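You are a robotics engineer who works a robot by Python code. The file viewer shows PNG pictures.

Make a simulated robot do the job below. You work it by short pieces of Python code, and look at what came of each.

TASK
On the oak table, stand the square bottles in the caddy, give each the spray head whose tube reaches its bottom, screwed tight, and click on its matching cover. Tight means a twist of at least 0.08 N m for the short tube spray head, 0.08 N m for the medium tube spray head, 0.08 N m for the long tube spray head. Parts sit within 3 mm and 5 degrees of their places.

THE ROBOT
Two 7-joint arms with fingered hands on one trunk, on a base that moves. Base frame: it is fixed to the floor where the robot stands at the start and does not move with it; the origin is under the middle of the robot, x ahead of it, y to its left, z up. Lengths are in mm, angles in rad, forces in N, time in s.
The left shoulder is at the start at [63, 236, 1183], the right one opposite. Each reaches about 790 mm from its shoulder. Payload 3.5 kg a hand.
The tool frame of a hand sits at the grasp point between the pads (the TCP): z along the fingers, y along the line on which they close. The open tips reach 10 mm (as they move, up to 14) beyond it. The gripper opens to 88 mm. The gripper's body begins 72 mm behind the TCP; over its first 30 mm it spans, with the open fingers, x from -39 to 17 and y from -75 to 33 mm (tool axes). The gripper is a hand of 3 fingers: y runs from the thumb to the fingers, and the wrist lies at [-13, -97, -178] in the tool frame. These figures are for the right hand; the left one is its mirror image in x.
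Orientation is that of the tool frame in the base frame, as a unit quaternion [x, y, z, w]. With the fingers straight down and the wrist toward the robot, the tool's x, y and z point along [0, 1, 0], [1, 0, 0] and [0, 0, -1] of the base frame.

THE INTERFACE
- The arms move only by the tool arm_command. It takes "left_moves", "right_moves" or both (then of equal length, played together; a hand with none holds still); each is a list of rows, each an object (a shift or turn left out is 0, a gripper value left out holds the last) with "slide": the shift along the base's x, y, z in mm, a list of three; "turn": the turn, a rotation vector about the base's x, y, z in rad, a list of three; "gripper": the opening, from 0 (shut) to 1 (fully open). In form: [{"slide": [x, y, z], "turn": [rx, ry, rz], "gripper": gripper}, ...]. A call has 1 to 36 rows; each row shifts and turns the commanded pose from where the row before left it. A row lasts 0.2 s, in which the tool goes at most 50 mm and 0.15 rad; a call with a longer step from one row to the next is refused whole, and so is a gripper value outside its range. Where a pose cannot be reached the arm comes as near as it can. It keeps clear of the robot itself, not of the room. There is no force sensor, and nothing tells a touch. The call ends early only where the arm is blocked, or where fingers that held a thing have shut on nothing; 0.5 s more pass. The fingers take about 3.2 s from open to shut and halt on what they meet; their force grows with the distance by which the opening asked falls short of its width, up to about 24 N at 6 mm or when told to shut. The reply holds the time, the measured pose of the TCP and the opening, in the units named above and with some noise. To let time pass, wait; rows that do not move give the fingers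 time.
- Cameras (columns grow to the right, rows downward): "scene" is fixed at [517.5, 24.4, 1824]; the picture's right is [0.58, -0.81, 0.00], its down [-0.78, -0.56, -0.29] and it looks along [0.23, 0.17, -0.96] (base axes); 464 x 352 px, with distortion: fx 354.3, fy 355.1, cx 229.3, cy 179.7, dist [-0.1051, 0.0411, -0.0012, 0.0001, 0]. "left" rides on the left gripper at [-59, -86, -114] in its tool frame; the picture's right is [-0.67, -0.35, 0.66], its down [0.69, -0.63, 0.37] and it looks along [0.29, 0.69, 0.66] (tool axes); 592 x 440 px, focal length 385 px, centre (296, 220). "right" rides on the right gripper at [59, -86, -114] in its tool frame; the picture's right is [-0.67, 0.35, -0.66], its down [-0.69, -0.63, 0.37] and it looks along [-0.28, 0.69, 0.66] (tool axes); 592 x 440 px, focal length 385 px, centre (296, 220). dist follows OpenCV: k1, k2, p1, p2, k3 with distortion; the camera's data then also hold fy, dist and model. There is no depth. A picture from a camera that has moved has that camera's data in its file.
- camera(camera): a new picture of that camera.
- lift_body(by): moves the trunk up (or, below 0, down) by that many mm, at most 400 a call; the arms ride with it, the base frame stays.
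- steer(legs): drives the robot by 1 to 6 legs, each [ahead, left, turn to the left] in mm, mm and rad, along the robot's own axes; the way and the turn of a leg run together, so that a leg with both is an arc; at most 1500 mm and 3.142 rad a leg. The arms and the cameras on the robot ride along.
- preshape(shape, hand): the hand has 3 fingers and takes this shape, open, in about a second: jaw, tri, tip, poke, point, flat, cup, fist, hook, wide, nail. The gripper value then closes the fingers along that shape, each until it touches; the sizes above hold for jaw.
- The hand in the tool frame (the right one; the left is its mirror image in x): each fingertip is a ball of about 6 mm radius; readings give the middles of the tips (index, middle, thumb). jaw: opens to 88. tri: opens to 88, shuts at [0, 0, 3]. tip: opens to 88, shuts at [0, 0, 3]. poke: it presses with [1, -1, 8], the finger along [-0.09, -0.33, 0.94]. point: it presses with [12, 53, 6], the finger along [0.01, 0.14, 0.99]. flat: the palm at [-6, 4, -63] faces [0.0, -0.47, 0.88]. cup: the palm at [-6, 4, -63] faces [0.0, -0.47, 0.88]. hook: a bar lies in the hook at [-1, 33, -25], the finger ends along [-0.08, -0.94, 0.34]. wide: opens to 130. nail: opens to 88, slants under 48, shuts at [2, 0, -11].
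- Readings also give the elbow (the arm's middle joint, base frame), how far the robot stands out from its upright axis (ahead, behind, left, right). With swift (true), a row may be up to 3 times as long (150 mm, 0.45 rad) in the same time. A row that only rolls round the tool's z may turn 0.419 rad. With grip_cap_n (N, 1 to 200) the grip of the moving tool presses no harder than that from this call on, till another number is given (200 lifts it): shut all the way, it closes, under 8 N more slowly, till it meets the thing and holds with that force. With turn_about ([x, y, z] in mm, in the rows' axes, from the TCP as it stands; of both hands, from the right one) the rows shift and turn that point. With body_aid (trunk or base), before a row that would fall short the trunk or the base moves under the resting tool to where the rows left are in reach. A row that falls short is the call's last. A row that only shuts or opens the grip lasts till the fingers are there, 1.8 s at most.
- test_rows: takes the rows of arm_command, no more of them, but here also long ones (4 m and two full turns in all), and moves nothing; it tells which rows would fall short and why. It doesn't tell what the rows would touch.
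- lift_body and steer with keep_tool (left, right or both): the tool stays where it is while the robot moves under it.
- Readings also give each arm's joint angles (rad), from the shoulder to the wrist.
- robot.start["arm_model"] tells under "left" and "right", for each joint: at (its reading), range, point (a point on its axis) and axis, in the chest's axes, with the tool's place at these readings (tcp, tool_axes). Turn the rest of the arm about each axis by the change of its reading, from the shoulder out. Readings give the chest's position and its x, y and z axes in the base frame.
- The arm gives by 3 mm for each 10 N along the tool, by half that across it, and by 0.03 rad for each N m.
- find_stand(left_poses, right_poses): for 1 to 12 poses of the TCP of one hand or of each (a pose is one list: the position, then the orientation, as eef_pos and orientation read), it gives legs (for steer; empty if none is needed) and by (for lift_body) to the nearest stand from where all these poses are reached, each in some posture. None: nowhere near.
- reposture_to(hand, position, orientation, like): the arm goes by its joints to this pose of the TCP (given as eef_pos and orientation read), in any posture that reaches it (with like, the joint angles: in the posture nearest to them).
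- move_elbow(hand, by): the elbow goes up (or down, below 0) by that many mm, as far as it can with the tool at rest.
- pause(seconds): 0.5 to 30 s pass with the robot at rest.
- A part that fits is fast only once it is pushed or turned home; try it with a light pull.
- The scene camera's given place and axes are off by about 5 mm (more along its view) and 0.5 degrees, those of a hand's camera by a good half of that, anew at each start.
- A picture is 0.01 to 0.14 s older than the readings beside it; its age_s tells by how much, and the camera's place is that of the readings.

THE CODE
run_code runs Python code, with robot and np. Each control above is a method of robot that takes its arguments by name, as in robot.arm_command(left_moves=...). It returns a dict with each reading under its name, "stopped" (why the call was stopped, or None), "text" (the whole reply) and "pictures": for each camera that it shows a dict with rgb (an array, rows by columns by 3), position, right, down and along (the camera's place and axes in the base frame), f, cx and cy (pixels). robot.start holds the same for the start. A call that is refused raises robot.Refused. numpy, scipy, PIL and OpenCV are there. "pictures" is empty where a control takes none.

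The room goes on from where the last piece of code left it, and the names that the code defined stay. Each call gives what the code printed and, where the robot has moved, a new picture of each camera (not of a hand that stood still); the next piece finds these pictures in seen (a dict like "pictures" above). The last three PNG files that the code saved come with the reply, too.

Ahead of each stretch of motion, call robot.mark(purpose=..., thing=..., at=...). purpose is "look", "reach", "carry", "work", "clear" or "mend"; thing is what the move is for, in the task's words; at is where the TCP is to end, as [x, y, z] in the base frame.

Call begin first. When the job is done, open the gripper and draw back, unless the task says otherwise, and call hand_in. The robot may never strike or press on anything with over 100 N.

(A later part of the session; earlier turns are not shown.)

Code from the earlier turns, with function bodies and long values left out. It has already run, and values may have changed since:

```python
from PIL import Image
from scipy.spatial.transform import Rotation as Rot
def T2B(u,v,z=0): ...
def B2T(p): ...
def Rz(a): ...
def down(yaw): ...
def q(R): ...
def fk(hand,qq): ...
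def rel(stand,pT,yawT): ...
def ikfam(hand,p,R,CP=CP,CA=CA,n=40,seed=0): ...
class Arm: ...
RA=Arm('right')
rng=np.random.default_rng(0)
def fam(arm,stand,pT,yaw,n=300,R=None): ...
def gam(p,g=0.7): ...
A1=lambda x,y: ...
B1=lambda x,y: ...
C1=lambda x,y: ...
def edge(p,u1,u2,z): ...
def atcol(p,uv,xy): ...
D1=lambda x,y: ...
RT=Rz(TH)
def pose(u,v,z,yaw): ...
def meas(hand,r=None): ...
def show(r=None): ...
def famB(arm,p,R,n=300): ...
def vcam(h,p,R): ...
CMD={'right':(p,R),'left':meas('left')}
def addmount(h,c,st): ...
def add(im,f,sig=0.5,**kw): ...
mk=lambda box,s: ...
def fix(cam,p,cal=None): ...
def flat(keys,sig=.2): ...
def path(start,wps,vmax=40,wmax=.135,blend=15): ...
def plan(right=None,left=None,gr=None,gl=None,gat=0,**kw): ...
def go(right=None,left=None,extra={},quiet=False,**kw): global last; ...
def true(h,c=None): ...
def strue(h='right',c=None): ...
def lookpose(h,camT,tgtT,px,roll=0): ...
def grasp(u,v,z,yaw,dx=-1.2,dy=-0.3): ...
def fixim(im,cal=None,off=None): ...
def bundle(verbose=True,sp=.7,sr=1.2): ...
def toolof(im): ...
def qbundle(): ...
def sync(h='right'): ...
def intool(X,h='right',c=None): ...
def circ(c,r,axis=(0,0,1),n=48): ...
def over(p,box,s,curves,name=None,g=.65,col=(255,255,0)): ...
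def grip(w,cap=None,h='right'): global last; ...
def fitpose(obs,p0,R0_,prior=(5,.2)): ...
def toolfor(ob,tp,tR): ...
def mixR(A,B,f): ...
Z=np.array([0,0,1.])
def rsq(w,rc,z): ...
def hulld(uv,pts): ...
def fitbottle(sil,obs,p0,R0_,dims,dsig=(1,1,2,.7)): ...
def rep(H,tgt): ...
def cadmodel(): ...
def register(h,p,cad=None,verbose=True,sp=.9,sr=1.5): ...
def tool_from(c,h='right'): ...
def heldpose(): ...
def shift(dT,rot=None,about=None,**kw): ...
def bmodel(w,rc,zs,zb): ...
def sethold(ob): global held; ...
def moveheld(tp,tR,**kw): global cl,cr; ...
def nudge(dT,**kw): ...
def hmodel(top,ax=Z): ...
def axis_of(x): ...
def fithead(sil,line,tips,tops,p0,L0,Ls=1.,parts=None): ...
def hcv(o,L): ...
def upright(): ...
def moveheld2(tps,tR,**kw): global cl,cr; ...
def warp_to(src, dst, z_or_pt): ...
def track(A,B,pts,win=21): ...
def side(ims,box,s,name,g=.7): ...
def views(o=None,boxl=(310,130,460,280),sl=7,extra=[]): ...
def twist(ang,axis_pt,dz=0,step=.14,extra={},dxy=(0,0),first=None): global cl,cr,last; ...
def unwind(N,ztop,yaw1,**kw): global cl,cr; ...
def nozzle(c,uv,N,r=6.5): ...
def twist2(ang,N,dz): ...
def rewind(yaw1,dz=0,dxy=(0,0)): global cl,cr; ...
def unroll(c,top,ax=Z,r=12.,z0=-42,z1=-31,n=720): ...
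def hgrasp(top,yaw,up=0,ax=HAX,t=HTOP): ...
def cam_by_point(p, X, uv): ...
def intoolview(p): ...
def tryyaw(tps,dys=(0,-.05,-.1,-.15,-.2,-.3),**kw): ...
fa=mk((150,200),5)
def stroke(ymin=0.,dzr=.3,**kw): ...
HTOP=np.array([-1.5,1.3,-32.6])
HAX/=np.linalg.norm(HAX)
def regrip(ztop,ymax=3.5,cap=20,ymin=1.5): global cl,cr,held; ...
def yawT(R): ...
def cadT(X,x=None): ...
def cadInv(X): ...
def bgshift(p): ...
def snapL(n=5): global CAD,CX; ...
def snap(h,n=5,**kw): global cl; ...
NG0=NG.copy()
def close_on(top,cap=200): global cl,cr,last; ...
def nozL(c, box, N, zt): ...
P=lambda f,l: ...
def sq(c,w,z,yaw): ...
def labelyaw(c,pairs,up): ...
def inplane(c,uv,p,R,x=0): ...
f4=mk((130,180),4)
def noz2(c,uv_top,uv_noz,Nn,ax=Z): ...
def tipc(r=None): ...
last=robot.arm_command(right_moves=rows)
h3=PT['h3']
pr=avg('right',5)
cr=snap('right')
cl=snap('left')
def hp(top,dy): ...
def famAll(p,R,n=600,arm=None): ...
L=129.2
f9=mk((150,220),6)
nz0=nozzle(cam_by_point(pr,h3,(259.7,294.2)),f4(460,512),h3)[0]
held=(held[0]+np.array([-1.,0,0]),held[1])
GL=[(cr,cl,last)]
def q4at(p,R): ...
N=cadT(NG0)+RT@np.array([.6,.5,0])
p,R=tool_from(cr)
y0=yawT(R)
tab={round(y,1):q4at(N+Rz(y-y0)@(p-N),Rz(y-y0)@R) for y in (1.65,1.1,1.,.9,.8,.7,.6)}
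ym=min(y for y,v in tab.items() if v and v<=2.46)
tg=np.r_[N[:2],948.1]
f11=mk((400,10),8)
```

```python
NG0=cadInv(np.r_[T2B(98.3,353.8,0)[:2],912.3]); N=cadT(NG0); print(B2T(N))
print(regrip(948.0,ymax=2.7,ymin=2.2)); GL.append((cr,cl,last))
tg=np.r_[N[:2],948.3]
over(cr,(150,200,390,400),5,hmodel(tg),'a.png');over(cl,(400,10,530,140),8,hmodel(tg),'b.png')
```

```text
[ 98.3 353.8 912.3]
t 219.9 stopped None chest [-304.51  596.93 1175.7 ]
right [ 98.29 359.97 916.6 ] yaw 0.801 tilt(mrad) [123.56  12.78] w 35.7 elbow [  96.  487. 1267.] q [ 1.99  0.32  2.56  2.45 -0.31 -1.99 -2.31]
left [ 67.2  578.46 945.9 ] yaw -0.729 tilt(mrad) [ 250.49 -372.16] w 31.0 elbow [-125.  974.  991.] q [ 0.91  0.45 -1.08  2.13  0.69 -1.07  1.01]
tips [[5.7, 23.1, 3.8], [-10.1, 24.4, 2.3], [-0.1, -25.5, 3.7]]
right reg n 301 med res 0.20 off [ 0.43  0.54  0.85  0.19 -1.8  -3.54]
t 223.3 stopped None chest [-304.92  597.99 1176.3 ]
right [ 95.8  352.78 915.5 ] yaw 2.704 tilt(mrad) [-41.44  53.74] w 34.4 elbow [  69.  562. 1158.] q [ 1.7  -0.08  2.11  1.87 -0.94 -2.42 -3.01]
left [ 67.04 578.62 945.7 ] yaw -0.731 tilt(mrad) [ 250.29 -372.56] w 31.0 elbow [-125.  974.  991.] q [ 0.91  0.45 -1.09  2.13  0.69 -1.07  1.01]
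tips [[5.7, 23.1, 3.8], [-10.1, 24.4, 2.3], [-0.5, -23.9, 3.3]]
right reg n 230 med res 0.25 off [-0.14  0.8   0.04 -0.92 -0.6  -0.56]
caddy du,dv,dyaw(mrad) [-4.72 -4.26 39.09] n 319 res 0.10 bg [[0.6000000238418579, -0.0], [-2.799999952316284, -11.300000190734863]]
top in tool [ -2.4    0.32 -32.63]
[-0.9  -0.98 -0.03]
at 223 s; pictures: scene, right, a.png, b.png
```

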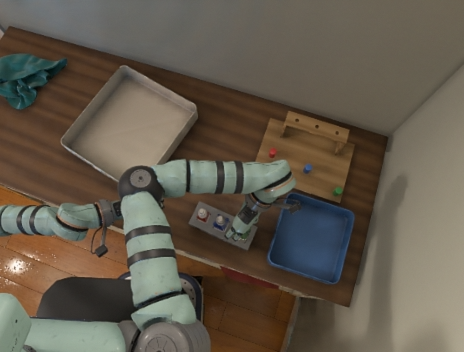

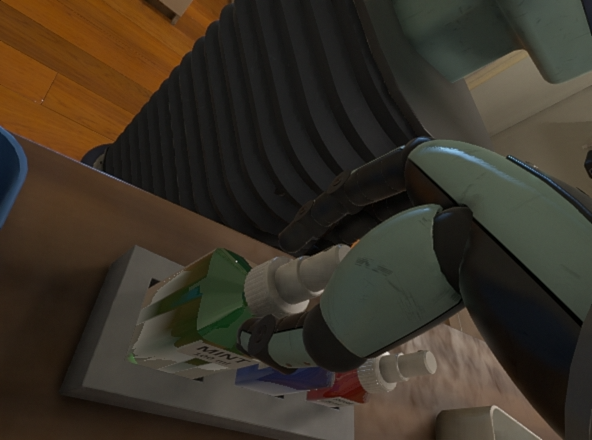

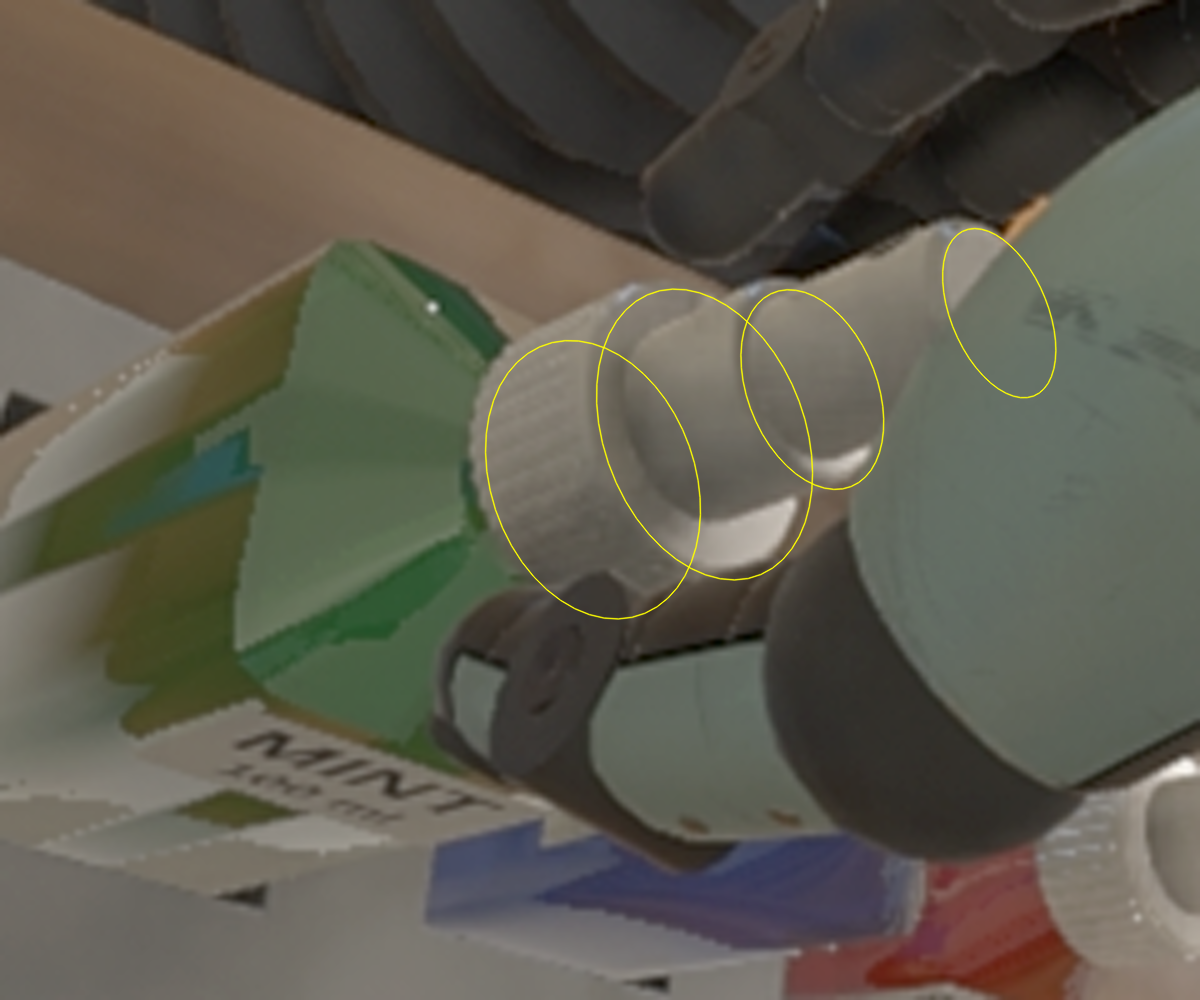

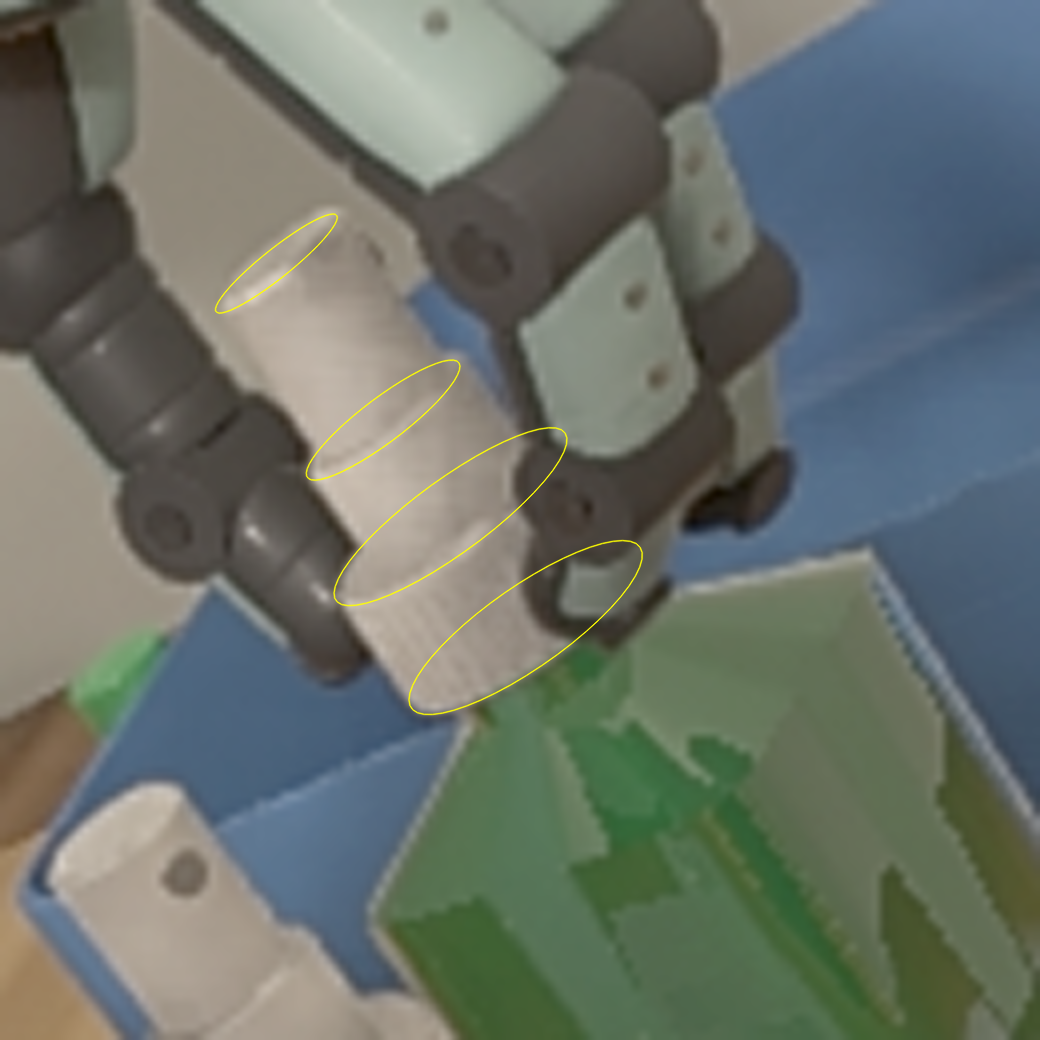

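```python
NG0=cadInv(np.r_[T2B(97.7,353.4,0)[:2],912.3]); N=cadT(NG0)
close_on(np.r_[N[:2],948.0],cap=11); tipc()
stroke(ymin=.7,dzr=.6); tipc(); GL.append((cr,cl,last))
tg=np.r_[N[:2],947.3]
over(cr,(150,200,390,400),5,hmodel(tg),'a.png');Image.fromarray(np.hstack([over(c[1],(420,30,495,115),10,hmodel(tg)) for c in (GL[1],GL[-1])])).save('b.png')
```

```text
right reg n 234 med res 0.29 off [ 0.49  0.85 -0.71 -1.15  0.03 -0.24]
caddy du,dv,dyaw(mrad) [-4.89 -4.12 38.96] n 320 res 0.10 bg [[1.2000000476837158, 0.20000000298023224], [-2.5999999046325684, -4.300000190734863]]
t 225.1 stopped None chest [-304.83  597.96 1176.3 ]
right [ 96.06 352.28 915.  ] yaw 2.698 tilt(mrad) [-43.91  54.86] w 15.5 elbow [  69.  562. 1158.] q [ 1.7  -0.08  2.11  1.86 -0.94 -2.42 -3.01]
left [ 67.13 578.59 945.9 ] yaw -0.731 tilt(mrad) [ 250.29 -372.56] w 31.0 elbow [-125.  974.  991.] q [ 0.91  0.45 -1.08  2.13  0.69 -1.07  1.01]
tips [[5.6, 12.5, 3.5], [-9.8, 11.0, 2.8], [0.5, -18.5, 2.5]]
low end off [-1.03 -0.28 -7.75] yaw -3.013 up [ 5.32 -3.45]
tips [[5.6, 12.5, 3.5], [-9.8, 11.0, 2.8], [0.5, -18.5, 2.5]] centre [-0.7 -2.4] r 16.2 ang [ 67. 124. -86.] w 15.5
t 228.7 stopped None chest [-305.23  597.67 1176.7 ]
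right [ 98.76 354.28 914.  ] yaw 0.695 tilt(mrad) [59.26 13.46] w 14.9 elbow [  94.  479. 1277.] q [ 2.01  0.34  2.56  2.44 -0.37 -1.87 -2.27]
left [ 67.2  578.46 945.8 ] yaw -0.731 tilt(mrad) [ 250.29 -372.56] w 31.0 elbow [-124.  976.  996.] q [ 0.91  0.45 -1.09  2.13  0.69 -1.07  1.01]
tips [[5.1, 10.5, 3.2], [-9.8, 11.0, 2.8], [-1.4, -18.4, 3.8]]
right reg n 304 med res 0.17 off [ 0.78  1.08 -0.15 -0.16 -2.23 -2.47]
caddy du,dv,dyaw(mrad) [-4.9  -4.04 39.31] n 315 res 0.10 bg [[0.4000000059604645, -0.0], [-1.899999976158142, 0.699999988079071]]
tool [ 99.29 354.29 914.64] wanted [ 97.43 354.01 913.7 ]
turned -1.998855541732785
low end off [ 1.54  0.18 -8.01] yaw 1.269 up [ 0.89 -0.64]
tips [[5.1, 10.5, 3.2], [-9.8, 11.0, 2.8], [-1.4, -18.4, 3.8]] centre [-2.8 -2.9] r 15.6 ang [ 59. 117. -85.] w 14.9
at 229 s; pictures: scene, right, a.png, b.png
```

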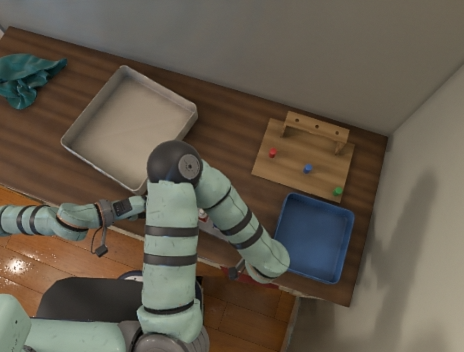

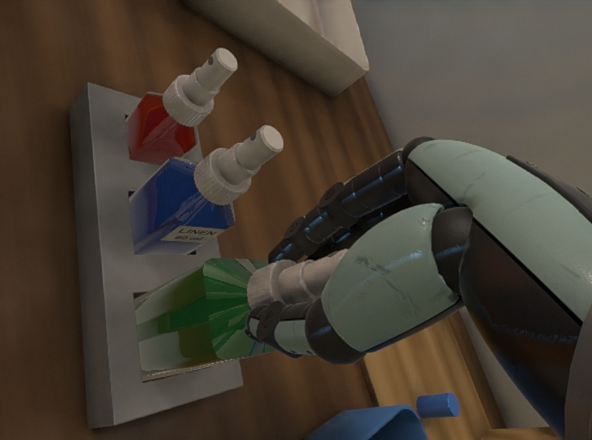

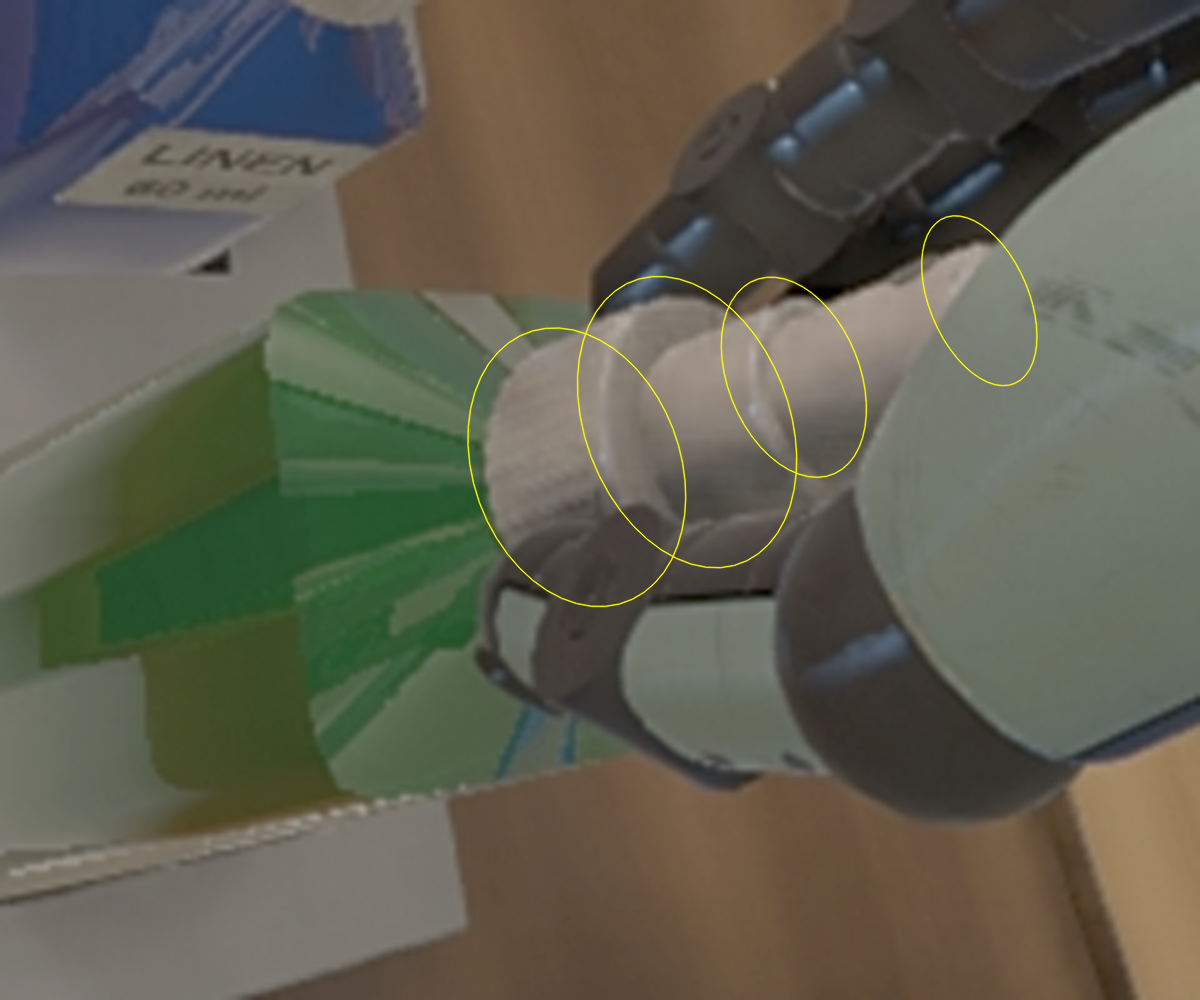

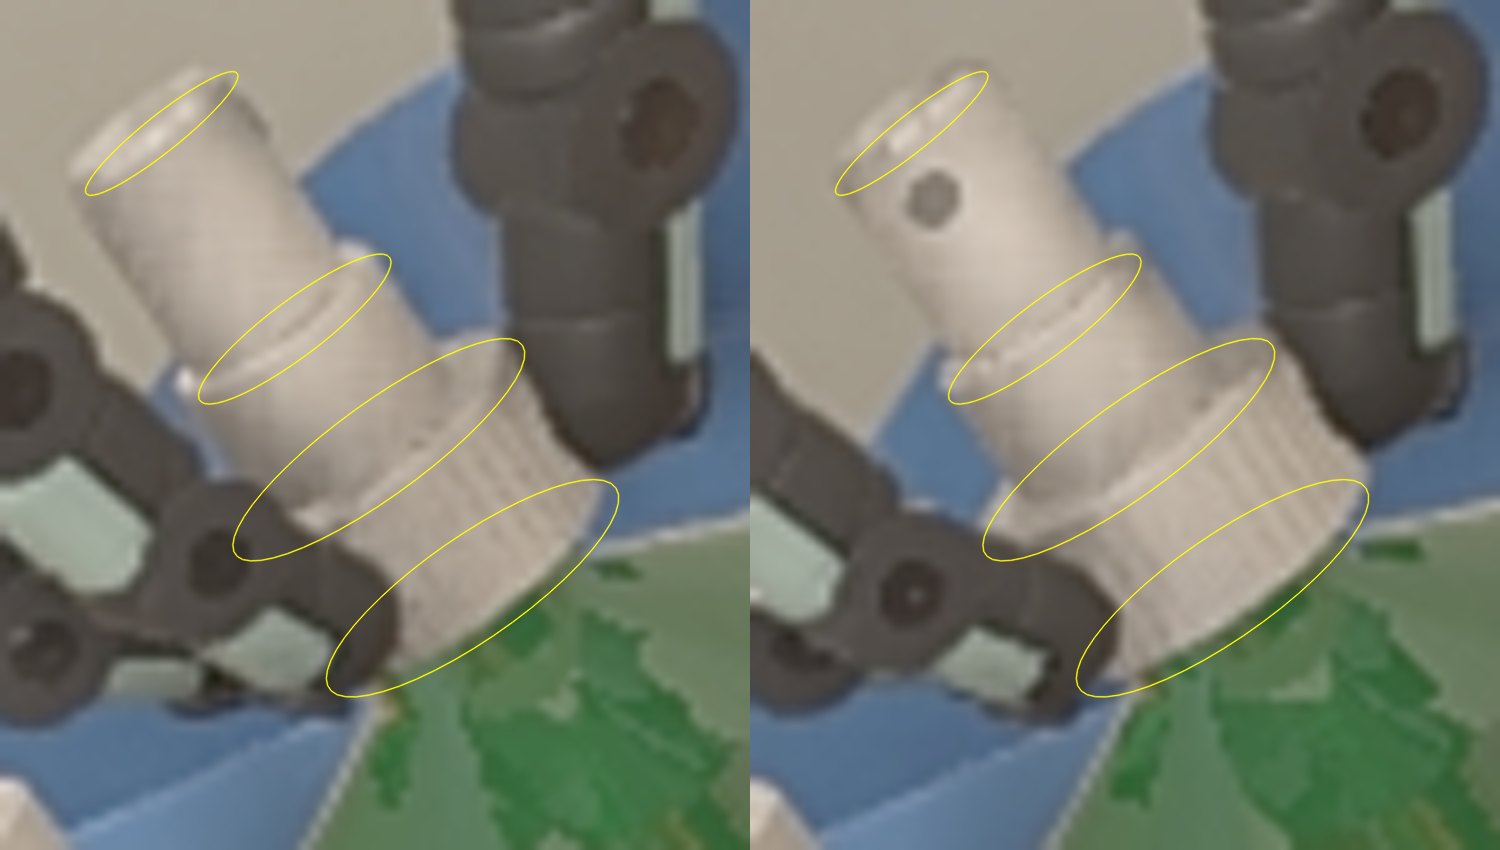

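```python
f12=mk((420,30),10)
ob=fithead([(cr,'col',P(fa,[(486,460),(495,400),(525,358),(590,326),(670,297),(497,525)])),(cr,'btn',P(fa,[(840,291),(890,273)])),(cl,'btn',P(f12,[(95,200),(190,345),(285,115),(350,225)])),(cl,'col',P(f12,[(515,325),(555,385),(618,475),(560,570),(470,632),(390,672),(235,520)]))],[],[],[(cl,f12(160,120))],tg,L)
print(B2T(N), nozzle(cl,f12(183,200),ob[0]))
print(regrip(947.2,ymax=2.7,ymin=2.2)); GL.append((cr,cl,last))
over(cr,(150,200,390,400),5,hmodel(tg),'a.png');Image.fromarray(np.hstack([over(c[1],(420,30,495,115),10,hmodel(tg)) for c in (GL[2],GL[-1])])).save('b.png')
```

```text
top [ 98.32 351.24 947.83] collar bottom [ 98.62 351.39 904.83] tip [ 99.23 351.68 818.63] tilt [-7.02 -3.42] L 129.2 sd [0.17 0.12 0.12] [5.87 4.58] 
res [-0.4 -0.   0.2  0.1 -0.2 -0.3  0.4 -0.3  0.   0.3  0.5 -0.1  0.4 -0.2  0.4  0.5  0.  -0.  -0.2 -0.1 -0.3]
[ 97.7 353.4 912.3] (1.83, 943.3)
t 230.0 stopped None chest [-305.13  597.64 1176.7 ]
right [ 98.79 354.38 914.1 ] yaw 0.701 tilt(mrad) [62.03 14.22] w 33.5 elbow [  94.  479. 1277.] q [ 2.01  0.34  2.56  2.44 -0.37 -1.87 -2.27]
left [ 67.2  578.46 945.8 ] yaw -0.729 tilt(mrad) [ 250.1  -370.44] w 31.0 elbow [-124.  976.  996.] q [ 0.91  0.45 -1.09  2.13  0.69 -1.07  1.01]
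tips [[5.6, 24.1, 4.6], [-10.3, 23.0, 3.3], [0.1, -24.8, 3.0]]
right reg n 296 med res 0.17 off [ 0.36  0.9   1.6   0.54 -2.08 -3.26]
t 233.5 stopped None chest [-304.43  597.53 1175.3 ]
right [ 96.25 354.63 914.  ] yaw 2.694 tilt(mrad) [-41.18  53.96] w 33.6 elbow [  69.  561. 1154.] q [ 1.71 -0.08  2.13  1.87 -0.96 -2.4  -3.02]
left [ 67.04 578.62 946.  ] yaw -0.731 tilt(mrad) [ 250.29 -372.56] w 31.0 elbow [-127.  975.  990.] q [ 0.91  0.45 -1.08  2.13  0.69 -1.08  1.01]
tips [[5.6, 24.1, 4.6], [-10.3, 23.0, 3.3], [0.1, -24.8, 3.0]]
right reg n 230 med res 0.24 off [ 0.59  1.8   0.56 -1.04 -0.   -1.3 ]
caddy du,dv,dyaw(mrad) [-5.05 -4.08 38.84] n 314 res 0.09 bg [[0.6000000238418579, 0.10000000149011612], [0.6000000238418579, -8.399999618530273]]
top in tool [ -1.28  -0.4  -33.5 ]
[ 0.22 -1.7  -0.9 ]
at 233 s; pictures: scene, right, a.png, b.png
```

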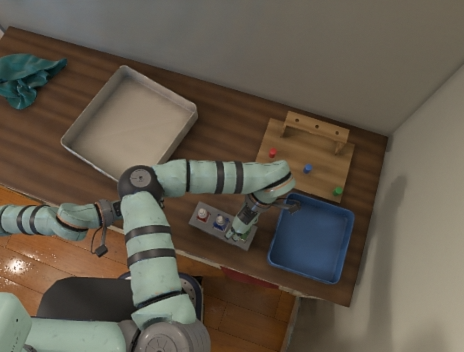

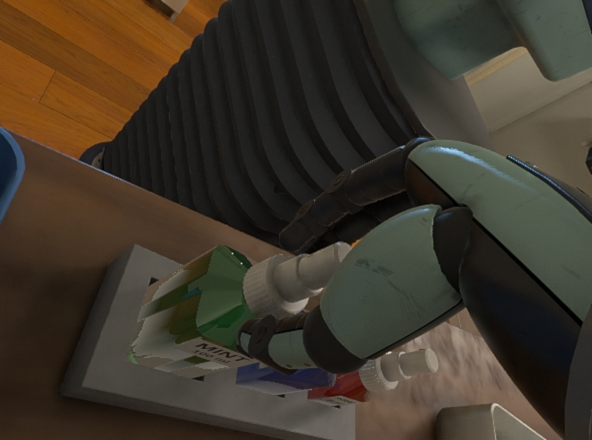

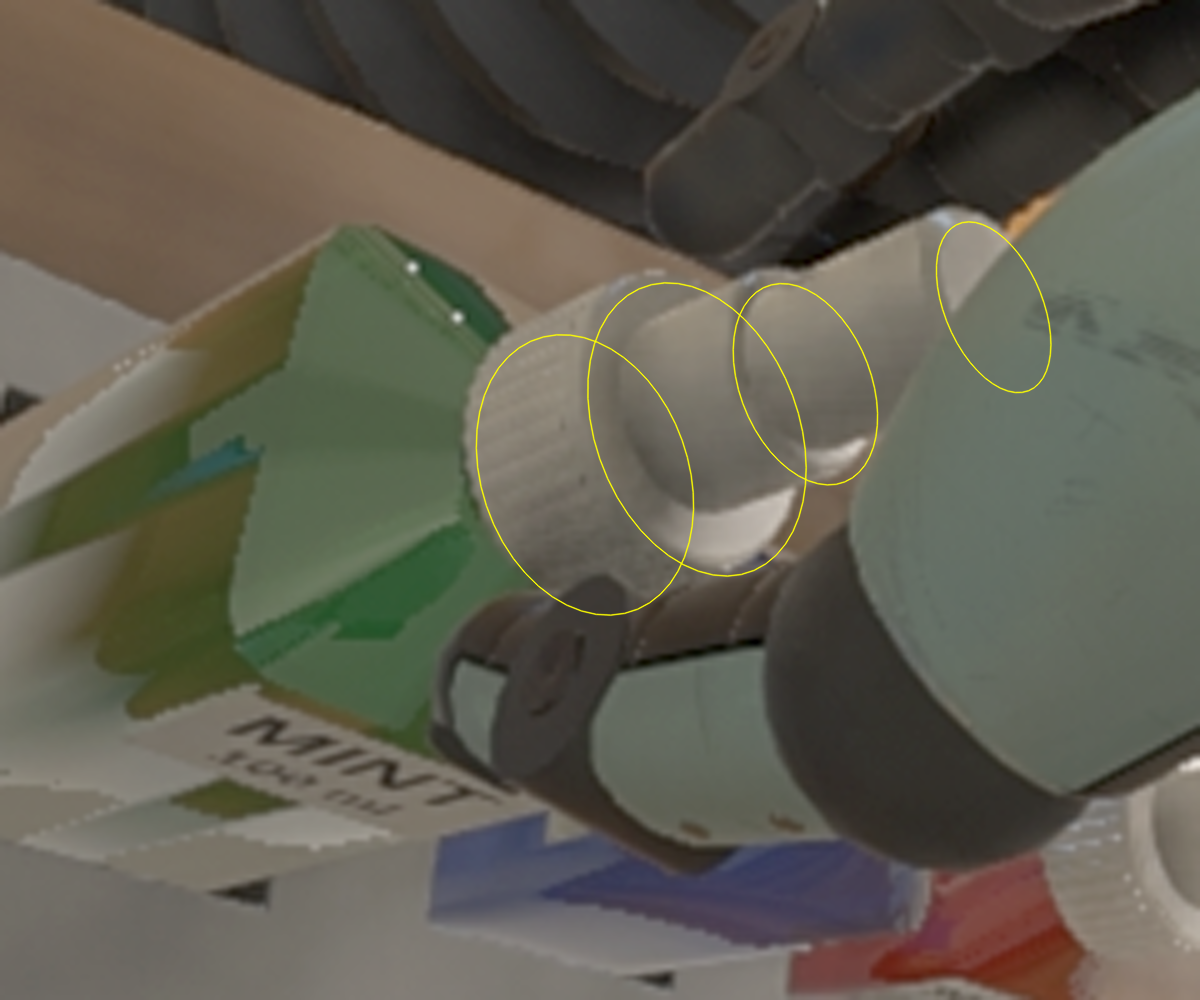

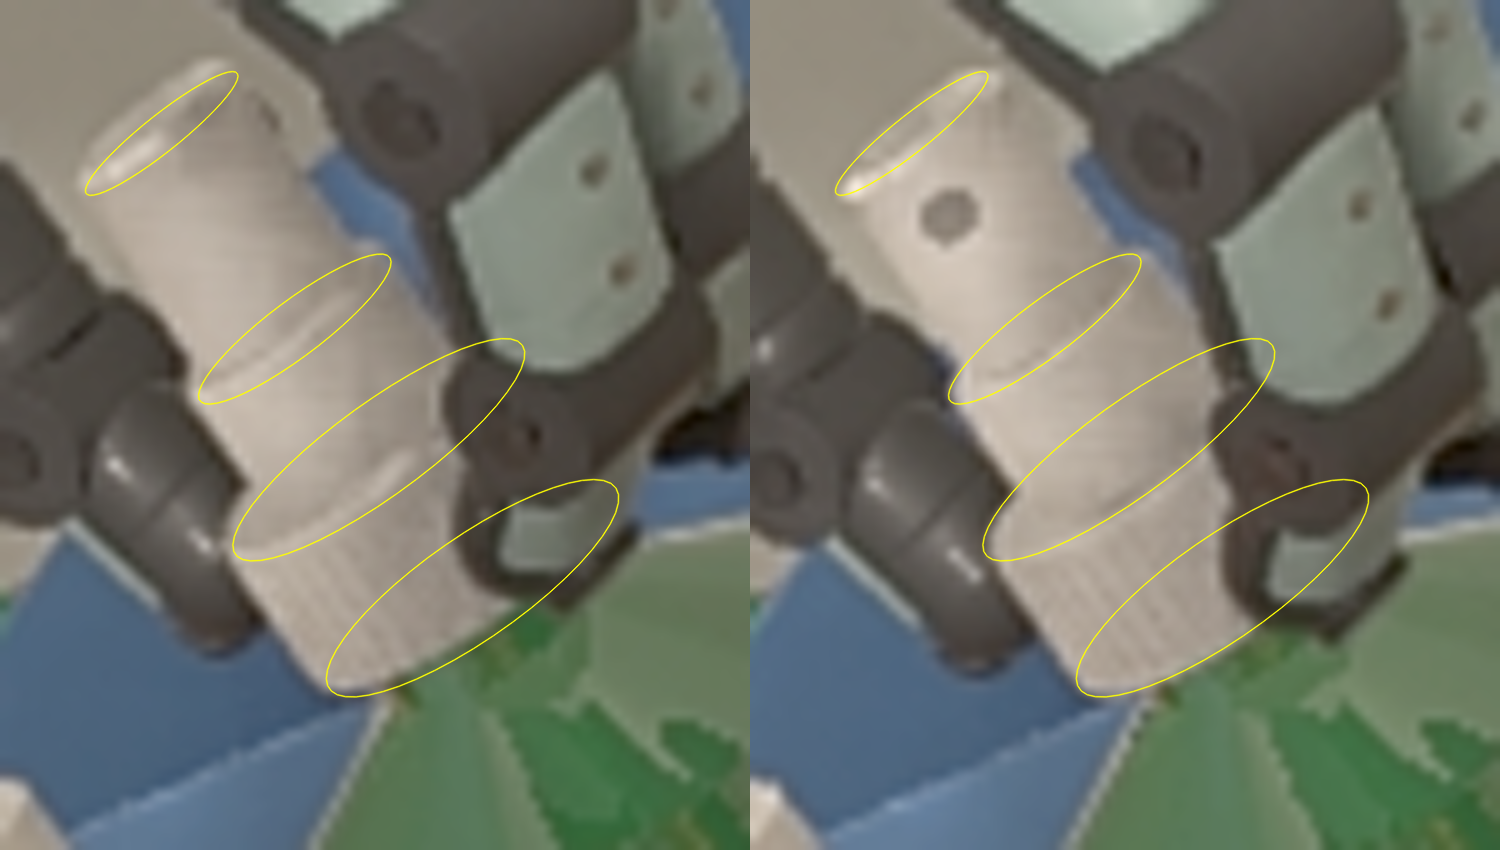

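```python
NG0=cadInv(np.r_[T2B(97.1,353.0,0)[:2],912.3]); N=cadT(NG0)
close_on(np.r_[N[:2],947.6],cap=200); tipc(); GL.append((cr,cl,last))
stroke(ymin=.7,dzr=3.4); tipc(); GL.append((cr,cl,last))
tg=np.r_[N[:2],946.4]
side([l[0] for l in GL[-2:]],(210,220,370,370),5,'a.png');Image.fromarray(np.hstack([over(c[1],(420,30,495,115),10,hmodel(tg)) for c in (GL[3],GL[-1])])).save('b.png')
```

```text
right reg n 242 med res 0.26 off [ 1.32  2.49  0.57 -1.05 -0.42 -1.11]
caddy du,dv,dyaw(mrad) [-4.92 -4.17 38.93] n 318 res 0.09 bg [[0.5, 0.10000000149011612], [-1.600000023841858, -4.300000190734863]]
t 234.4 stopped None chest [-304.46  597.43 1175.3 ]
right [ 97.18 352.88 914.1 ] yaw 2.691 tilt(mrad) [-41.1   54.01] w 15.6 elbow [  69.  561. 1156.] q [ 1.71 -0.07  2.12  1.87 -0.96 -2.4  -3.02]
left [ 67.16 578.68 945.9 ] yaw -0.730 tilt(mrad) [ 250.68 -374.28] w 31.0 elbow [-127.  975.  990.] q [ 0.91  0.45 -1.08  2.13  0.69 -1.07  1.01]
tips [[5.1, 14.5, 3.7], [-9.8, 12.8, 4.0], [-0.3, -17.8, 3.4]]
low end off [ 0.03 -0.41 -8.11] yaw -3.020 up [ 4.32 -3.76]
tips [[5.1, 14.5, 3.7], [-9.8, 12.8, 4.0], [-0.3, -17.8, 3.4]] centre [-0.7 -1.1] r 16.7 ang [ 70. 123. -89.] w 15.6
t 238.1 stopped None chest [-305.81  597.11 1176.  ]
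right [ 97.3  352.22 910.6 ] yaw 0.708 tilt(mrad) [68.08 12.8 ] w 13.4 elbow [  98.  485. 1264.] q [ 1.98  0.32  2.55  2.44 -0.33 -1.93 -2.24]
left [ 66.81 578.89 945.8 ] yaw -0.730 tilt(mrad) [ 250.68 -374.28] w 31.0 elbow [-128.  975.  988.] q [ 0.91  0.45 -1.08  2.13  0.69 -1.07  1.01]
tips [[3.3, 14.5, 2.9], [-11.1, 9.4, 2.0], [7.6, -13.0, 1.8]]
right reg n 302 med res 0.19 off [ 2.25 -0.65  1.02  1.03 -1.05 -2.07]
caddy du,dv,dyaw(mrad) [-4.47 -4.4  39.02] n 315 res 0.09 bg [[0.5, -0.10000000149011612], [-0.30000001192092896, 0.0]]
tool [ 98.81 352.08 910.35] wanted [ 97.14 353.58 907.77]
turned -1.9915447971893288
low end off [  1.73  -1.64 -12.29] yaw 1.280 up [-5.73 -0.5 ]
tips [[3.3, 14.5, 2.9], [-11.1, 9.4, 2.0], [7.6, -13.0, 1.8]] centre [ 0.3 -0. ] r 14.8 ang [ 79. 140. -61.] w 13.4
at 238 s; pictures: scene, right, a.png, b.png
```

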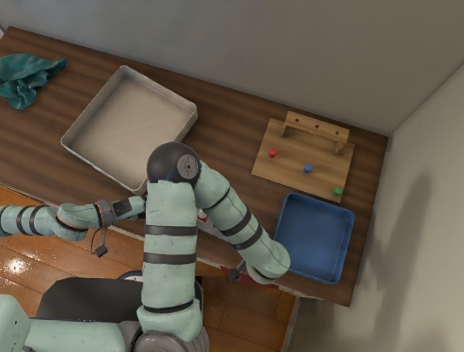

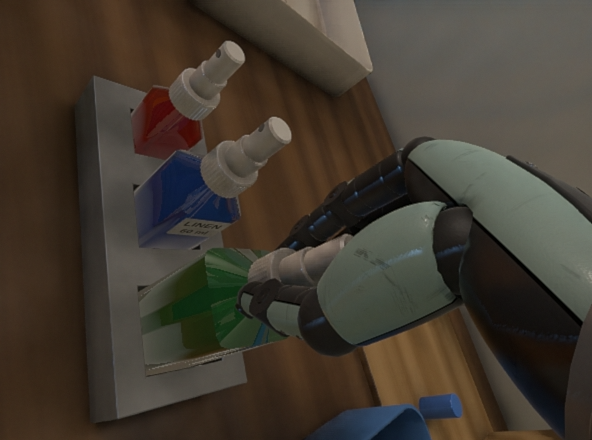

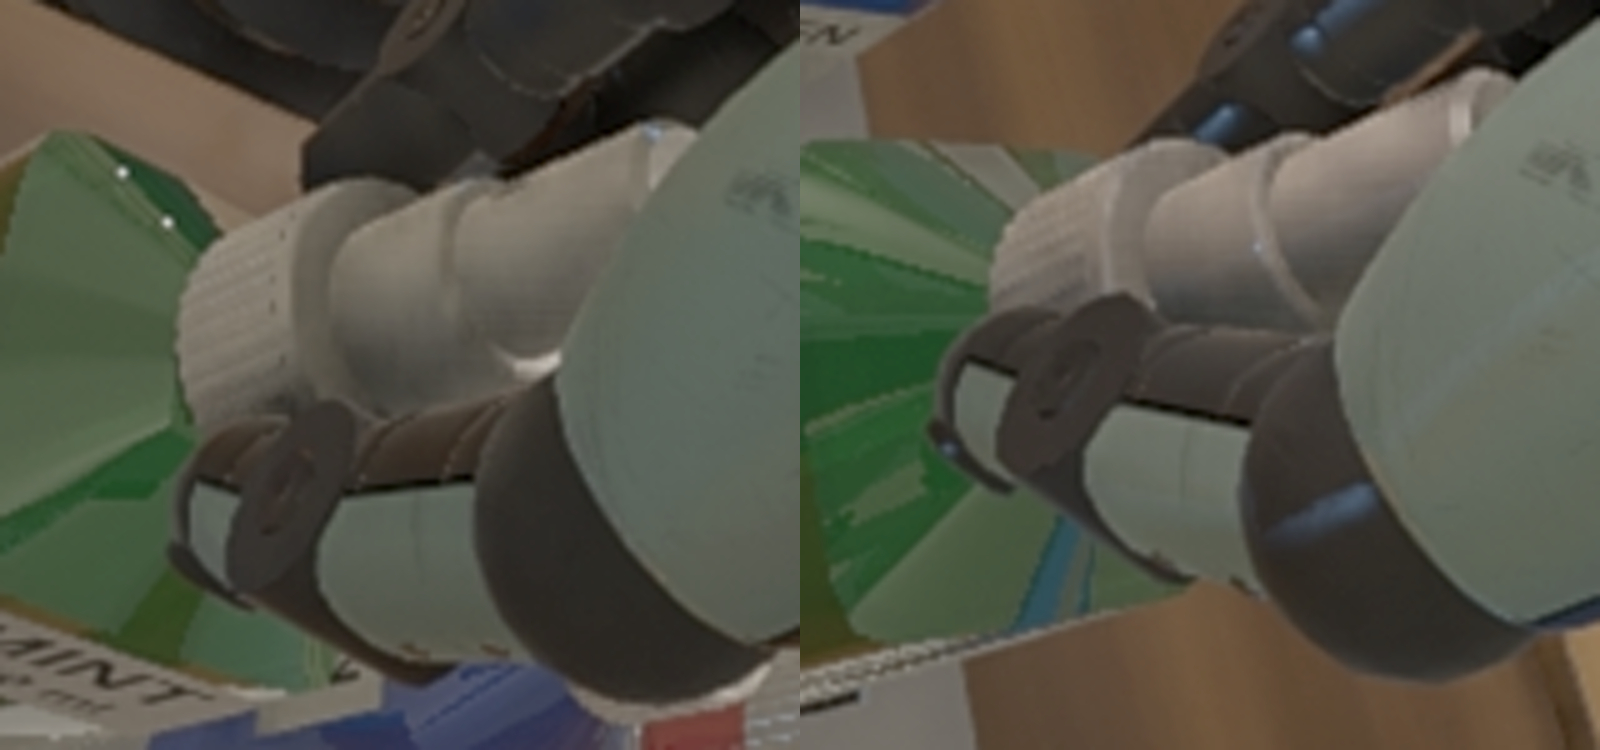

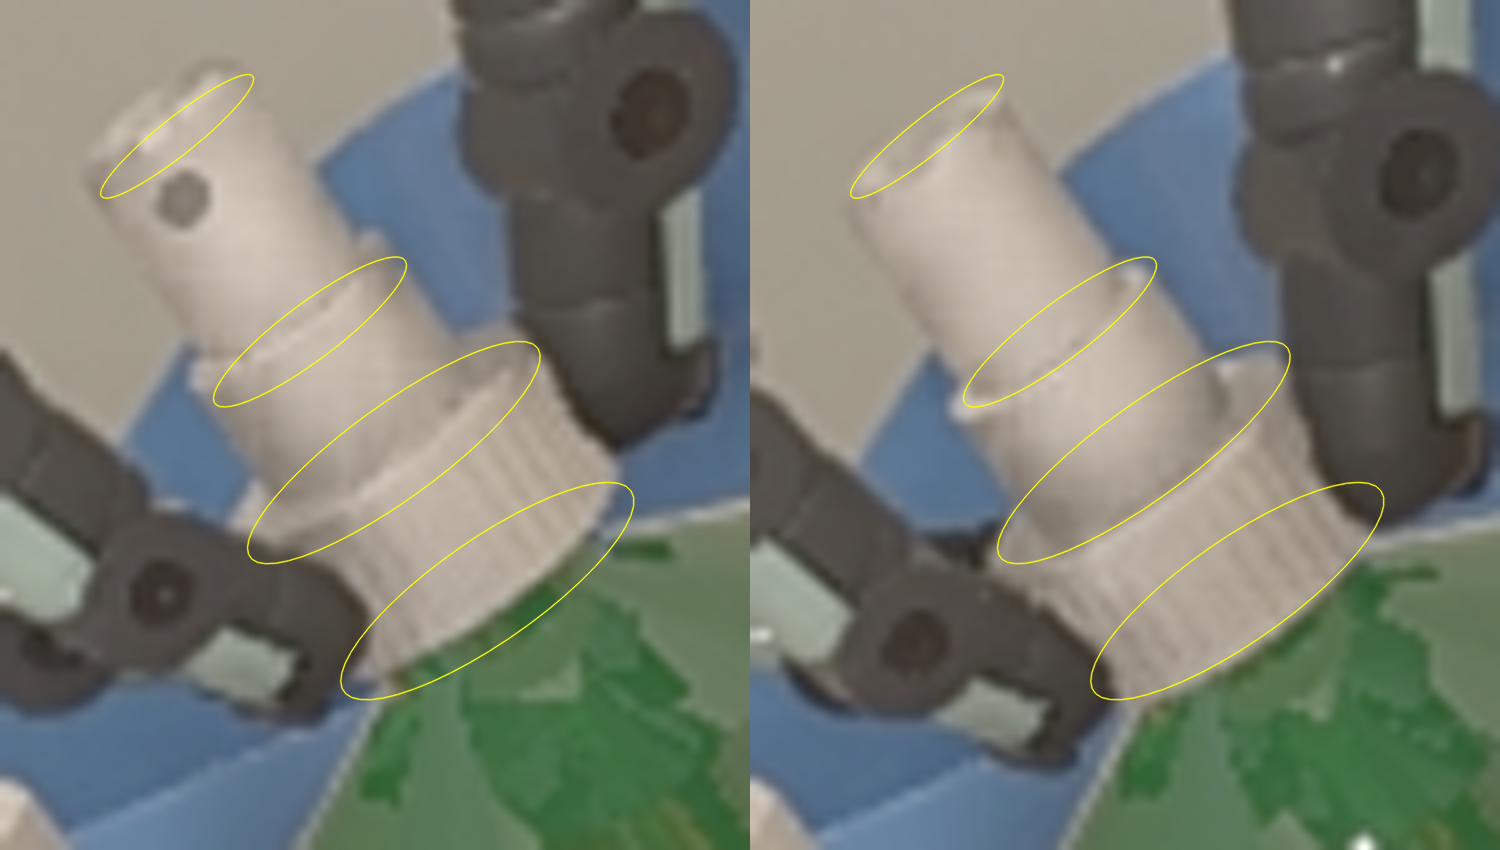

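```python
def windback(ztop,ymax,ymin):
    global cr,cl,held
    p,R=tool_from(cr); y0=yawT(R); top=np.array([N[0],N[1],ztop])
    for y1 in np.arange(ymax,ymin,-.1):
        CMD['right']=(p,R)
        try: go(right=[hgrasp(top,y,0,HAX,HTOP) for y in np.linspace(y0,y1,7)[1:]],wmax=.145,blend=0,quiet=True);break
        except RuntimeError as ex:
            if 'stopped' in str(ex): raise
    else: raise RuntimeError('no way')
    cr=snap('right');cl=snap('left'); p,R=tool_from(cr); print('top in tool',R.T@(top-p),'yaw',yawT(R))
    held=(HTOP,Rot.align_vectors([HAX],[Z])[0].as_matrix())
def release(w=35):
    global cr,cl,last
    p0,R0=tool_from(cr); m0=meas('right'); last=robot.arm_command(right_moves=[{'gripper':w/88}]); cr=snap('right');cl=snap('left'); p,R=tool_from(cr); m=meas('right')
    print('recovery cam',RT.T@(p-p0),1000*RT.T@Rot.from_matrix(R@R0.T).as_rotvec(),'reported',RT.T@(m[0]-m0[0]))
release(); GL.append((cr,cl,last))
windback(946.3,2.7,2.2); GL.append((cr,cl,last))
over(cr,(150,200,390,400),5,hmodel(tg),'a.png');Image.fromarray(np.hstack([over(c[1],(420,30,495,115),10,hmodel(tg)) for c in GL[-2:]])).save('b.png')
```

```text
right reg n 306 med res 0.19 off [-0.55 -0.43 -0.16  0.59 -2.08 -3.19]
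caddy du,dv,dyaw(mrad) [-5.   -3.89 39.23] n 317 res 0.08 bg [[1.100000023841858, 0.20000000298023224], [-1.7000000476837158, 0.10000000149011612]]
recovery cam [-0.77  0.81 -3.62] [2.25 2.16 1.6 ] reported [-1.08 -0.82 -4.3 ]
right reg n 243 med res 0.29 off [ 1.29  0.34  0.31 -0.23  0.31 -1.37]
caddy du,dv,dyaw(mrad) [-5.   -4.18 38.73] n 315 res 0.09 bg [[0.5, 0.0], [1.600000023841858, -10.5]]
top in tool [ -1.76  -0.44 -31.94] yaw 2.694809861209596
at 243 s; pictures: scene, right, a.png, b.png
```

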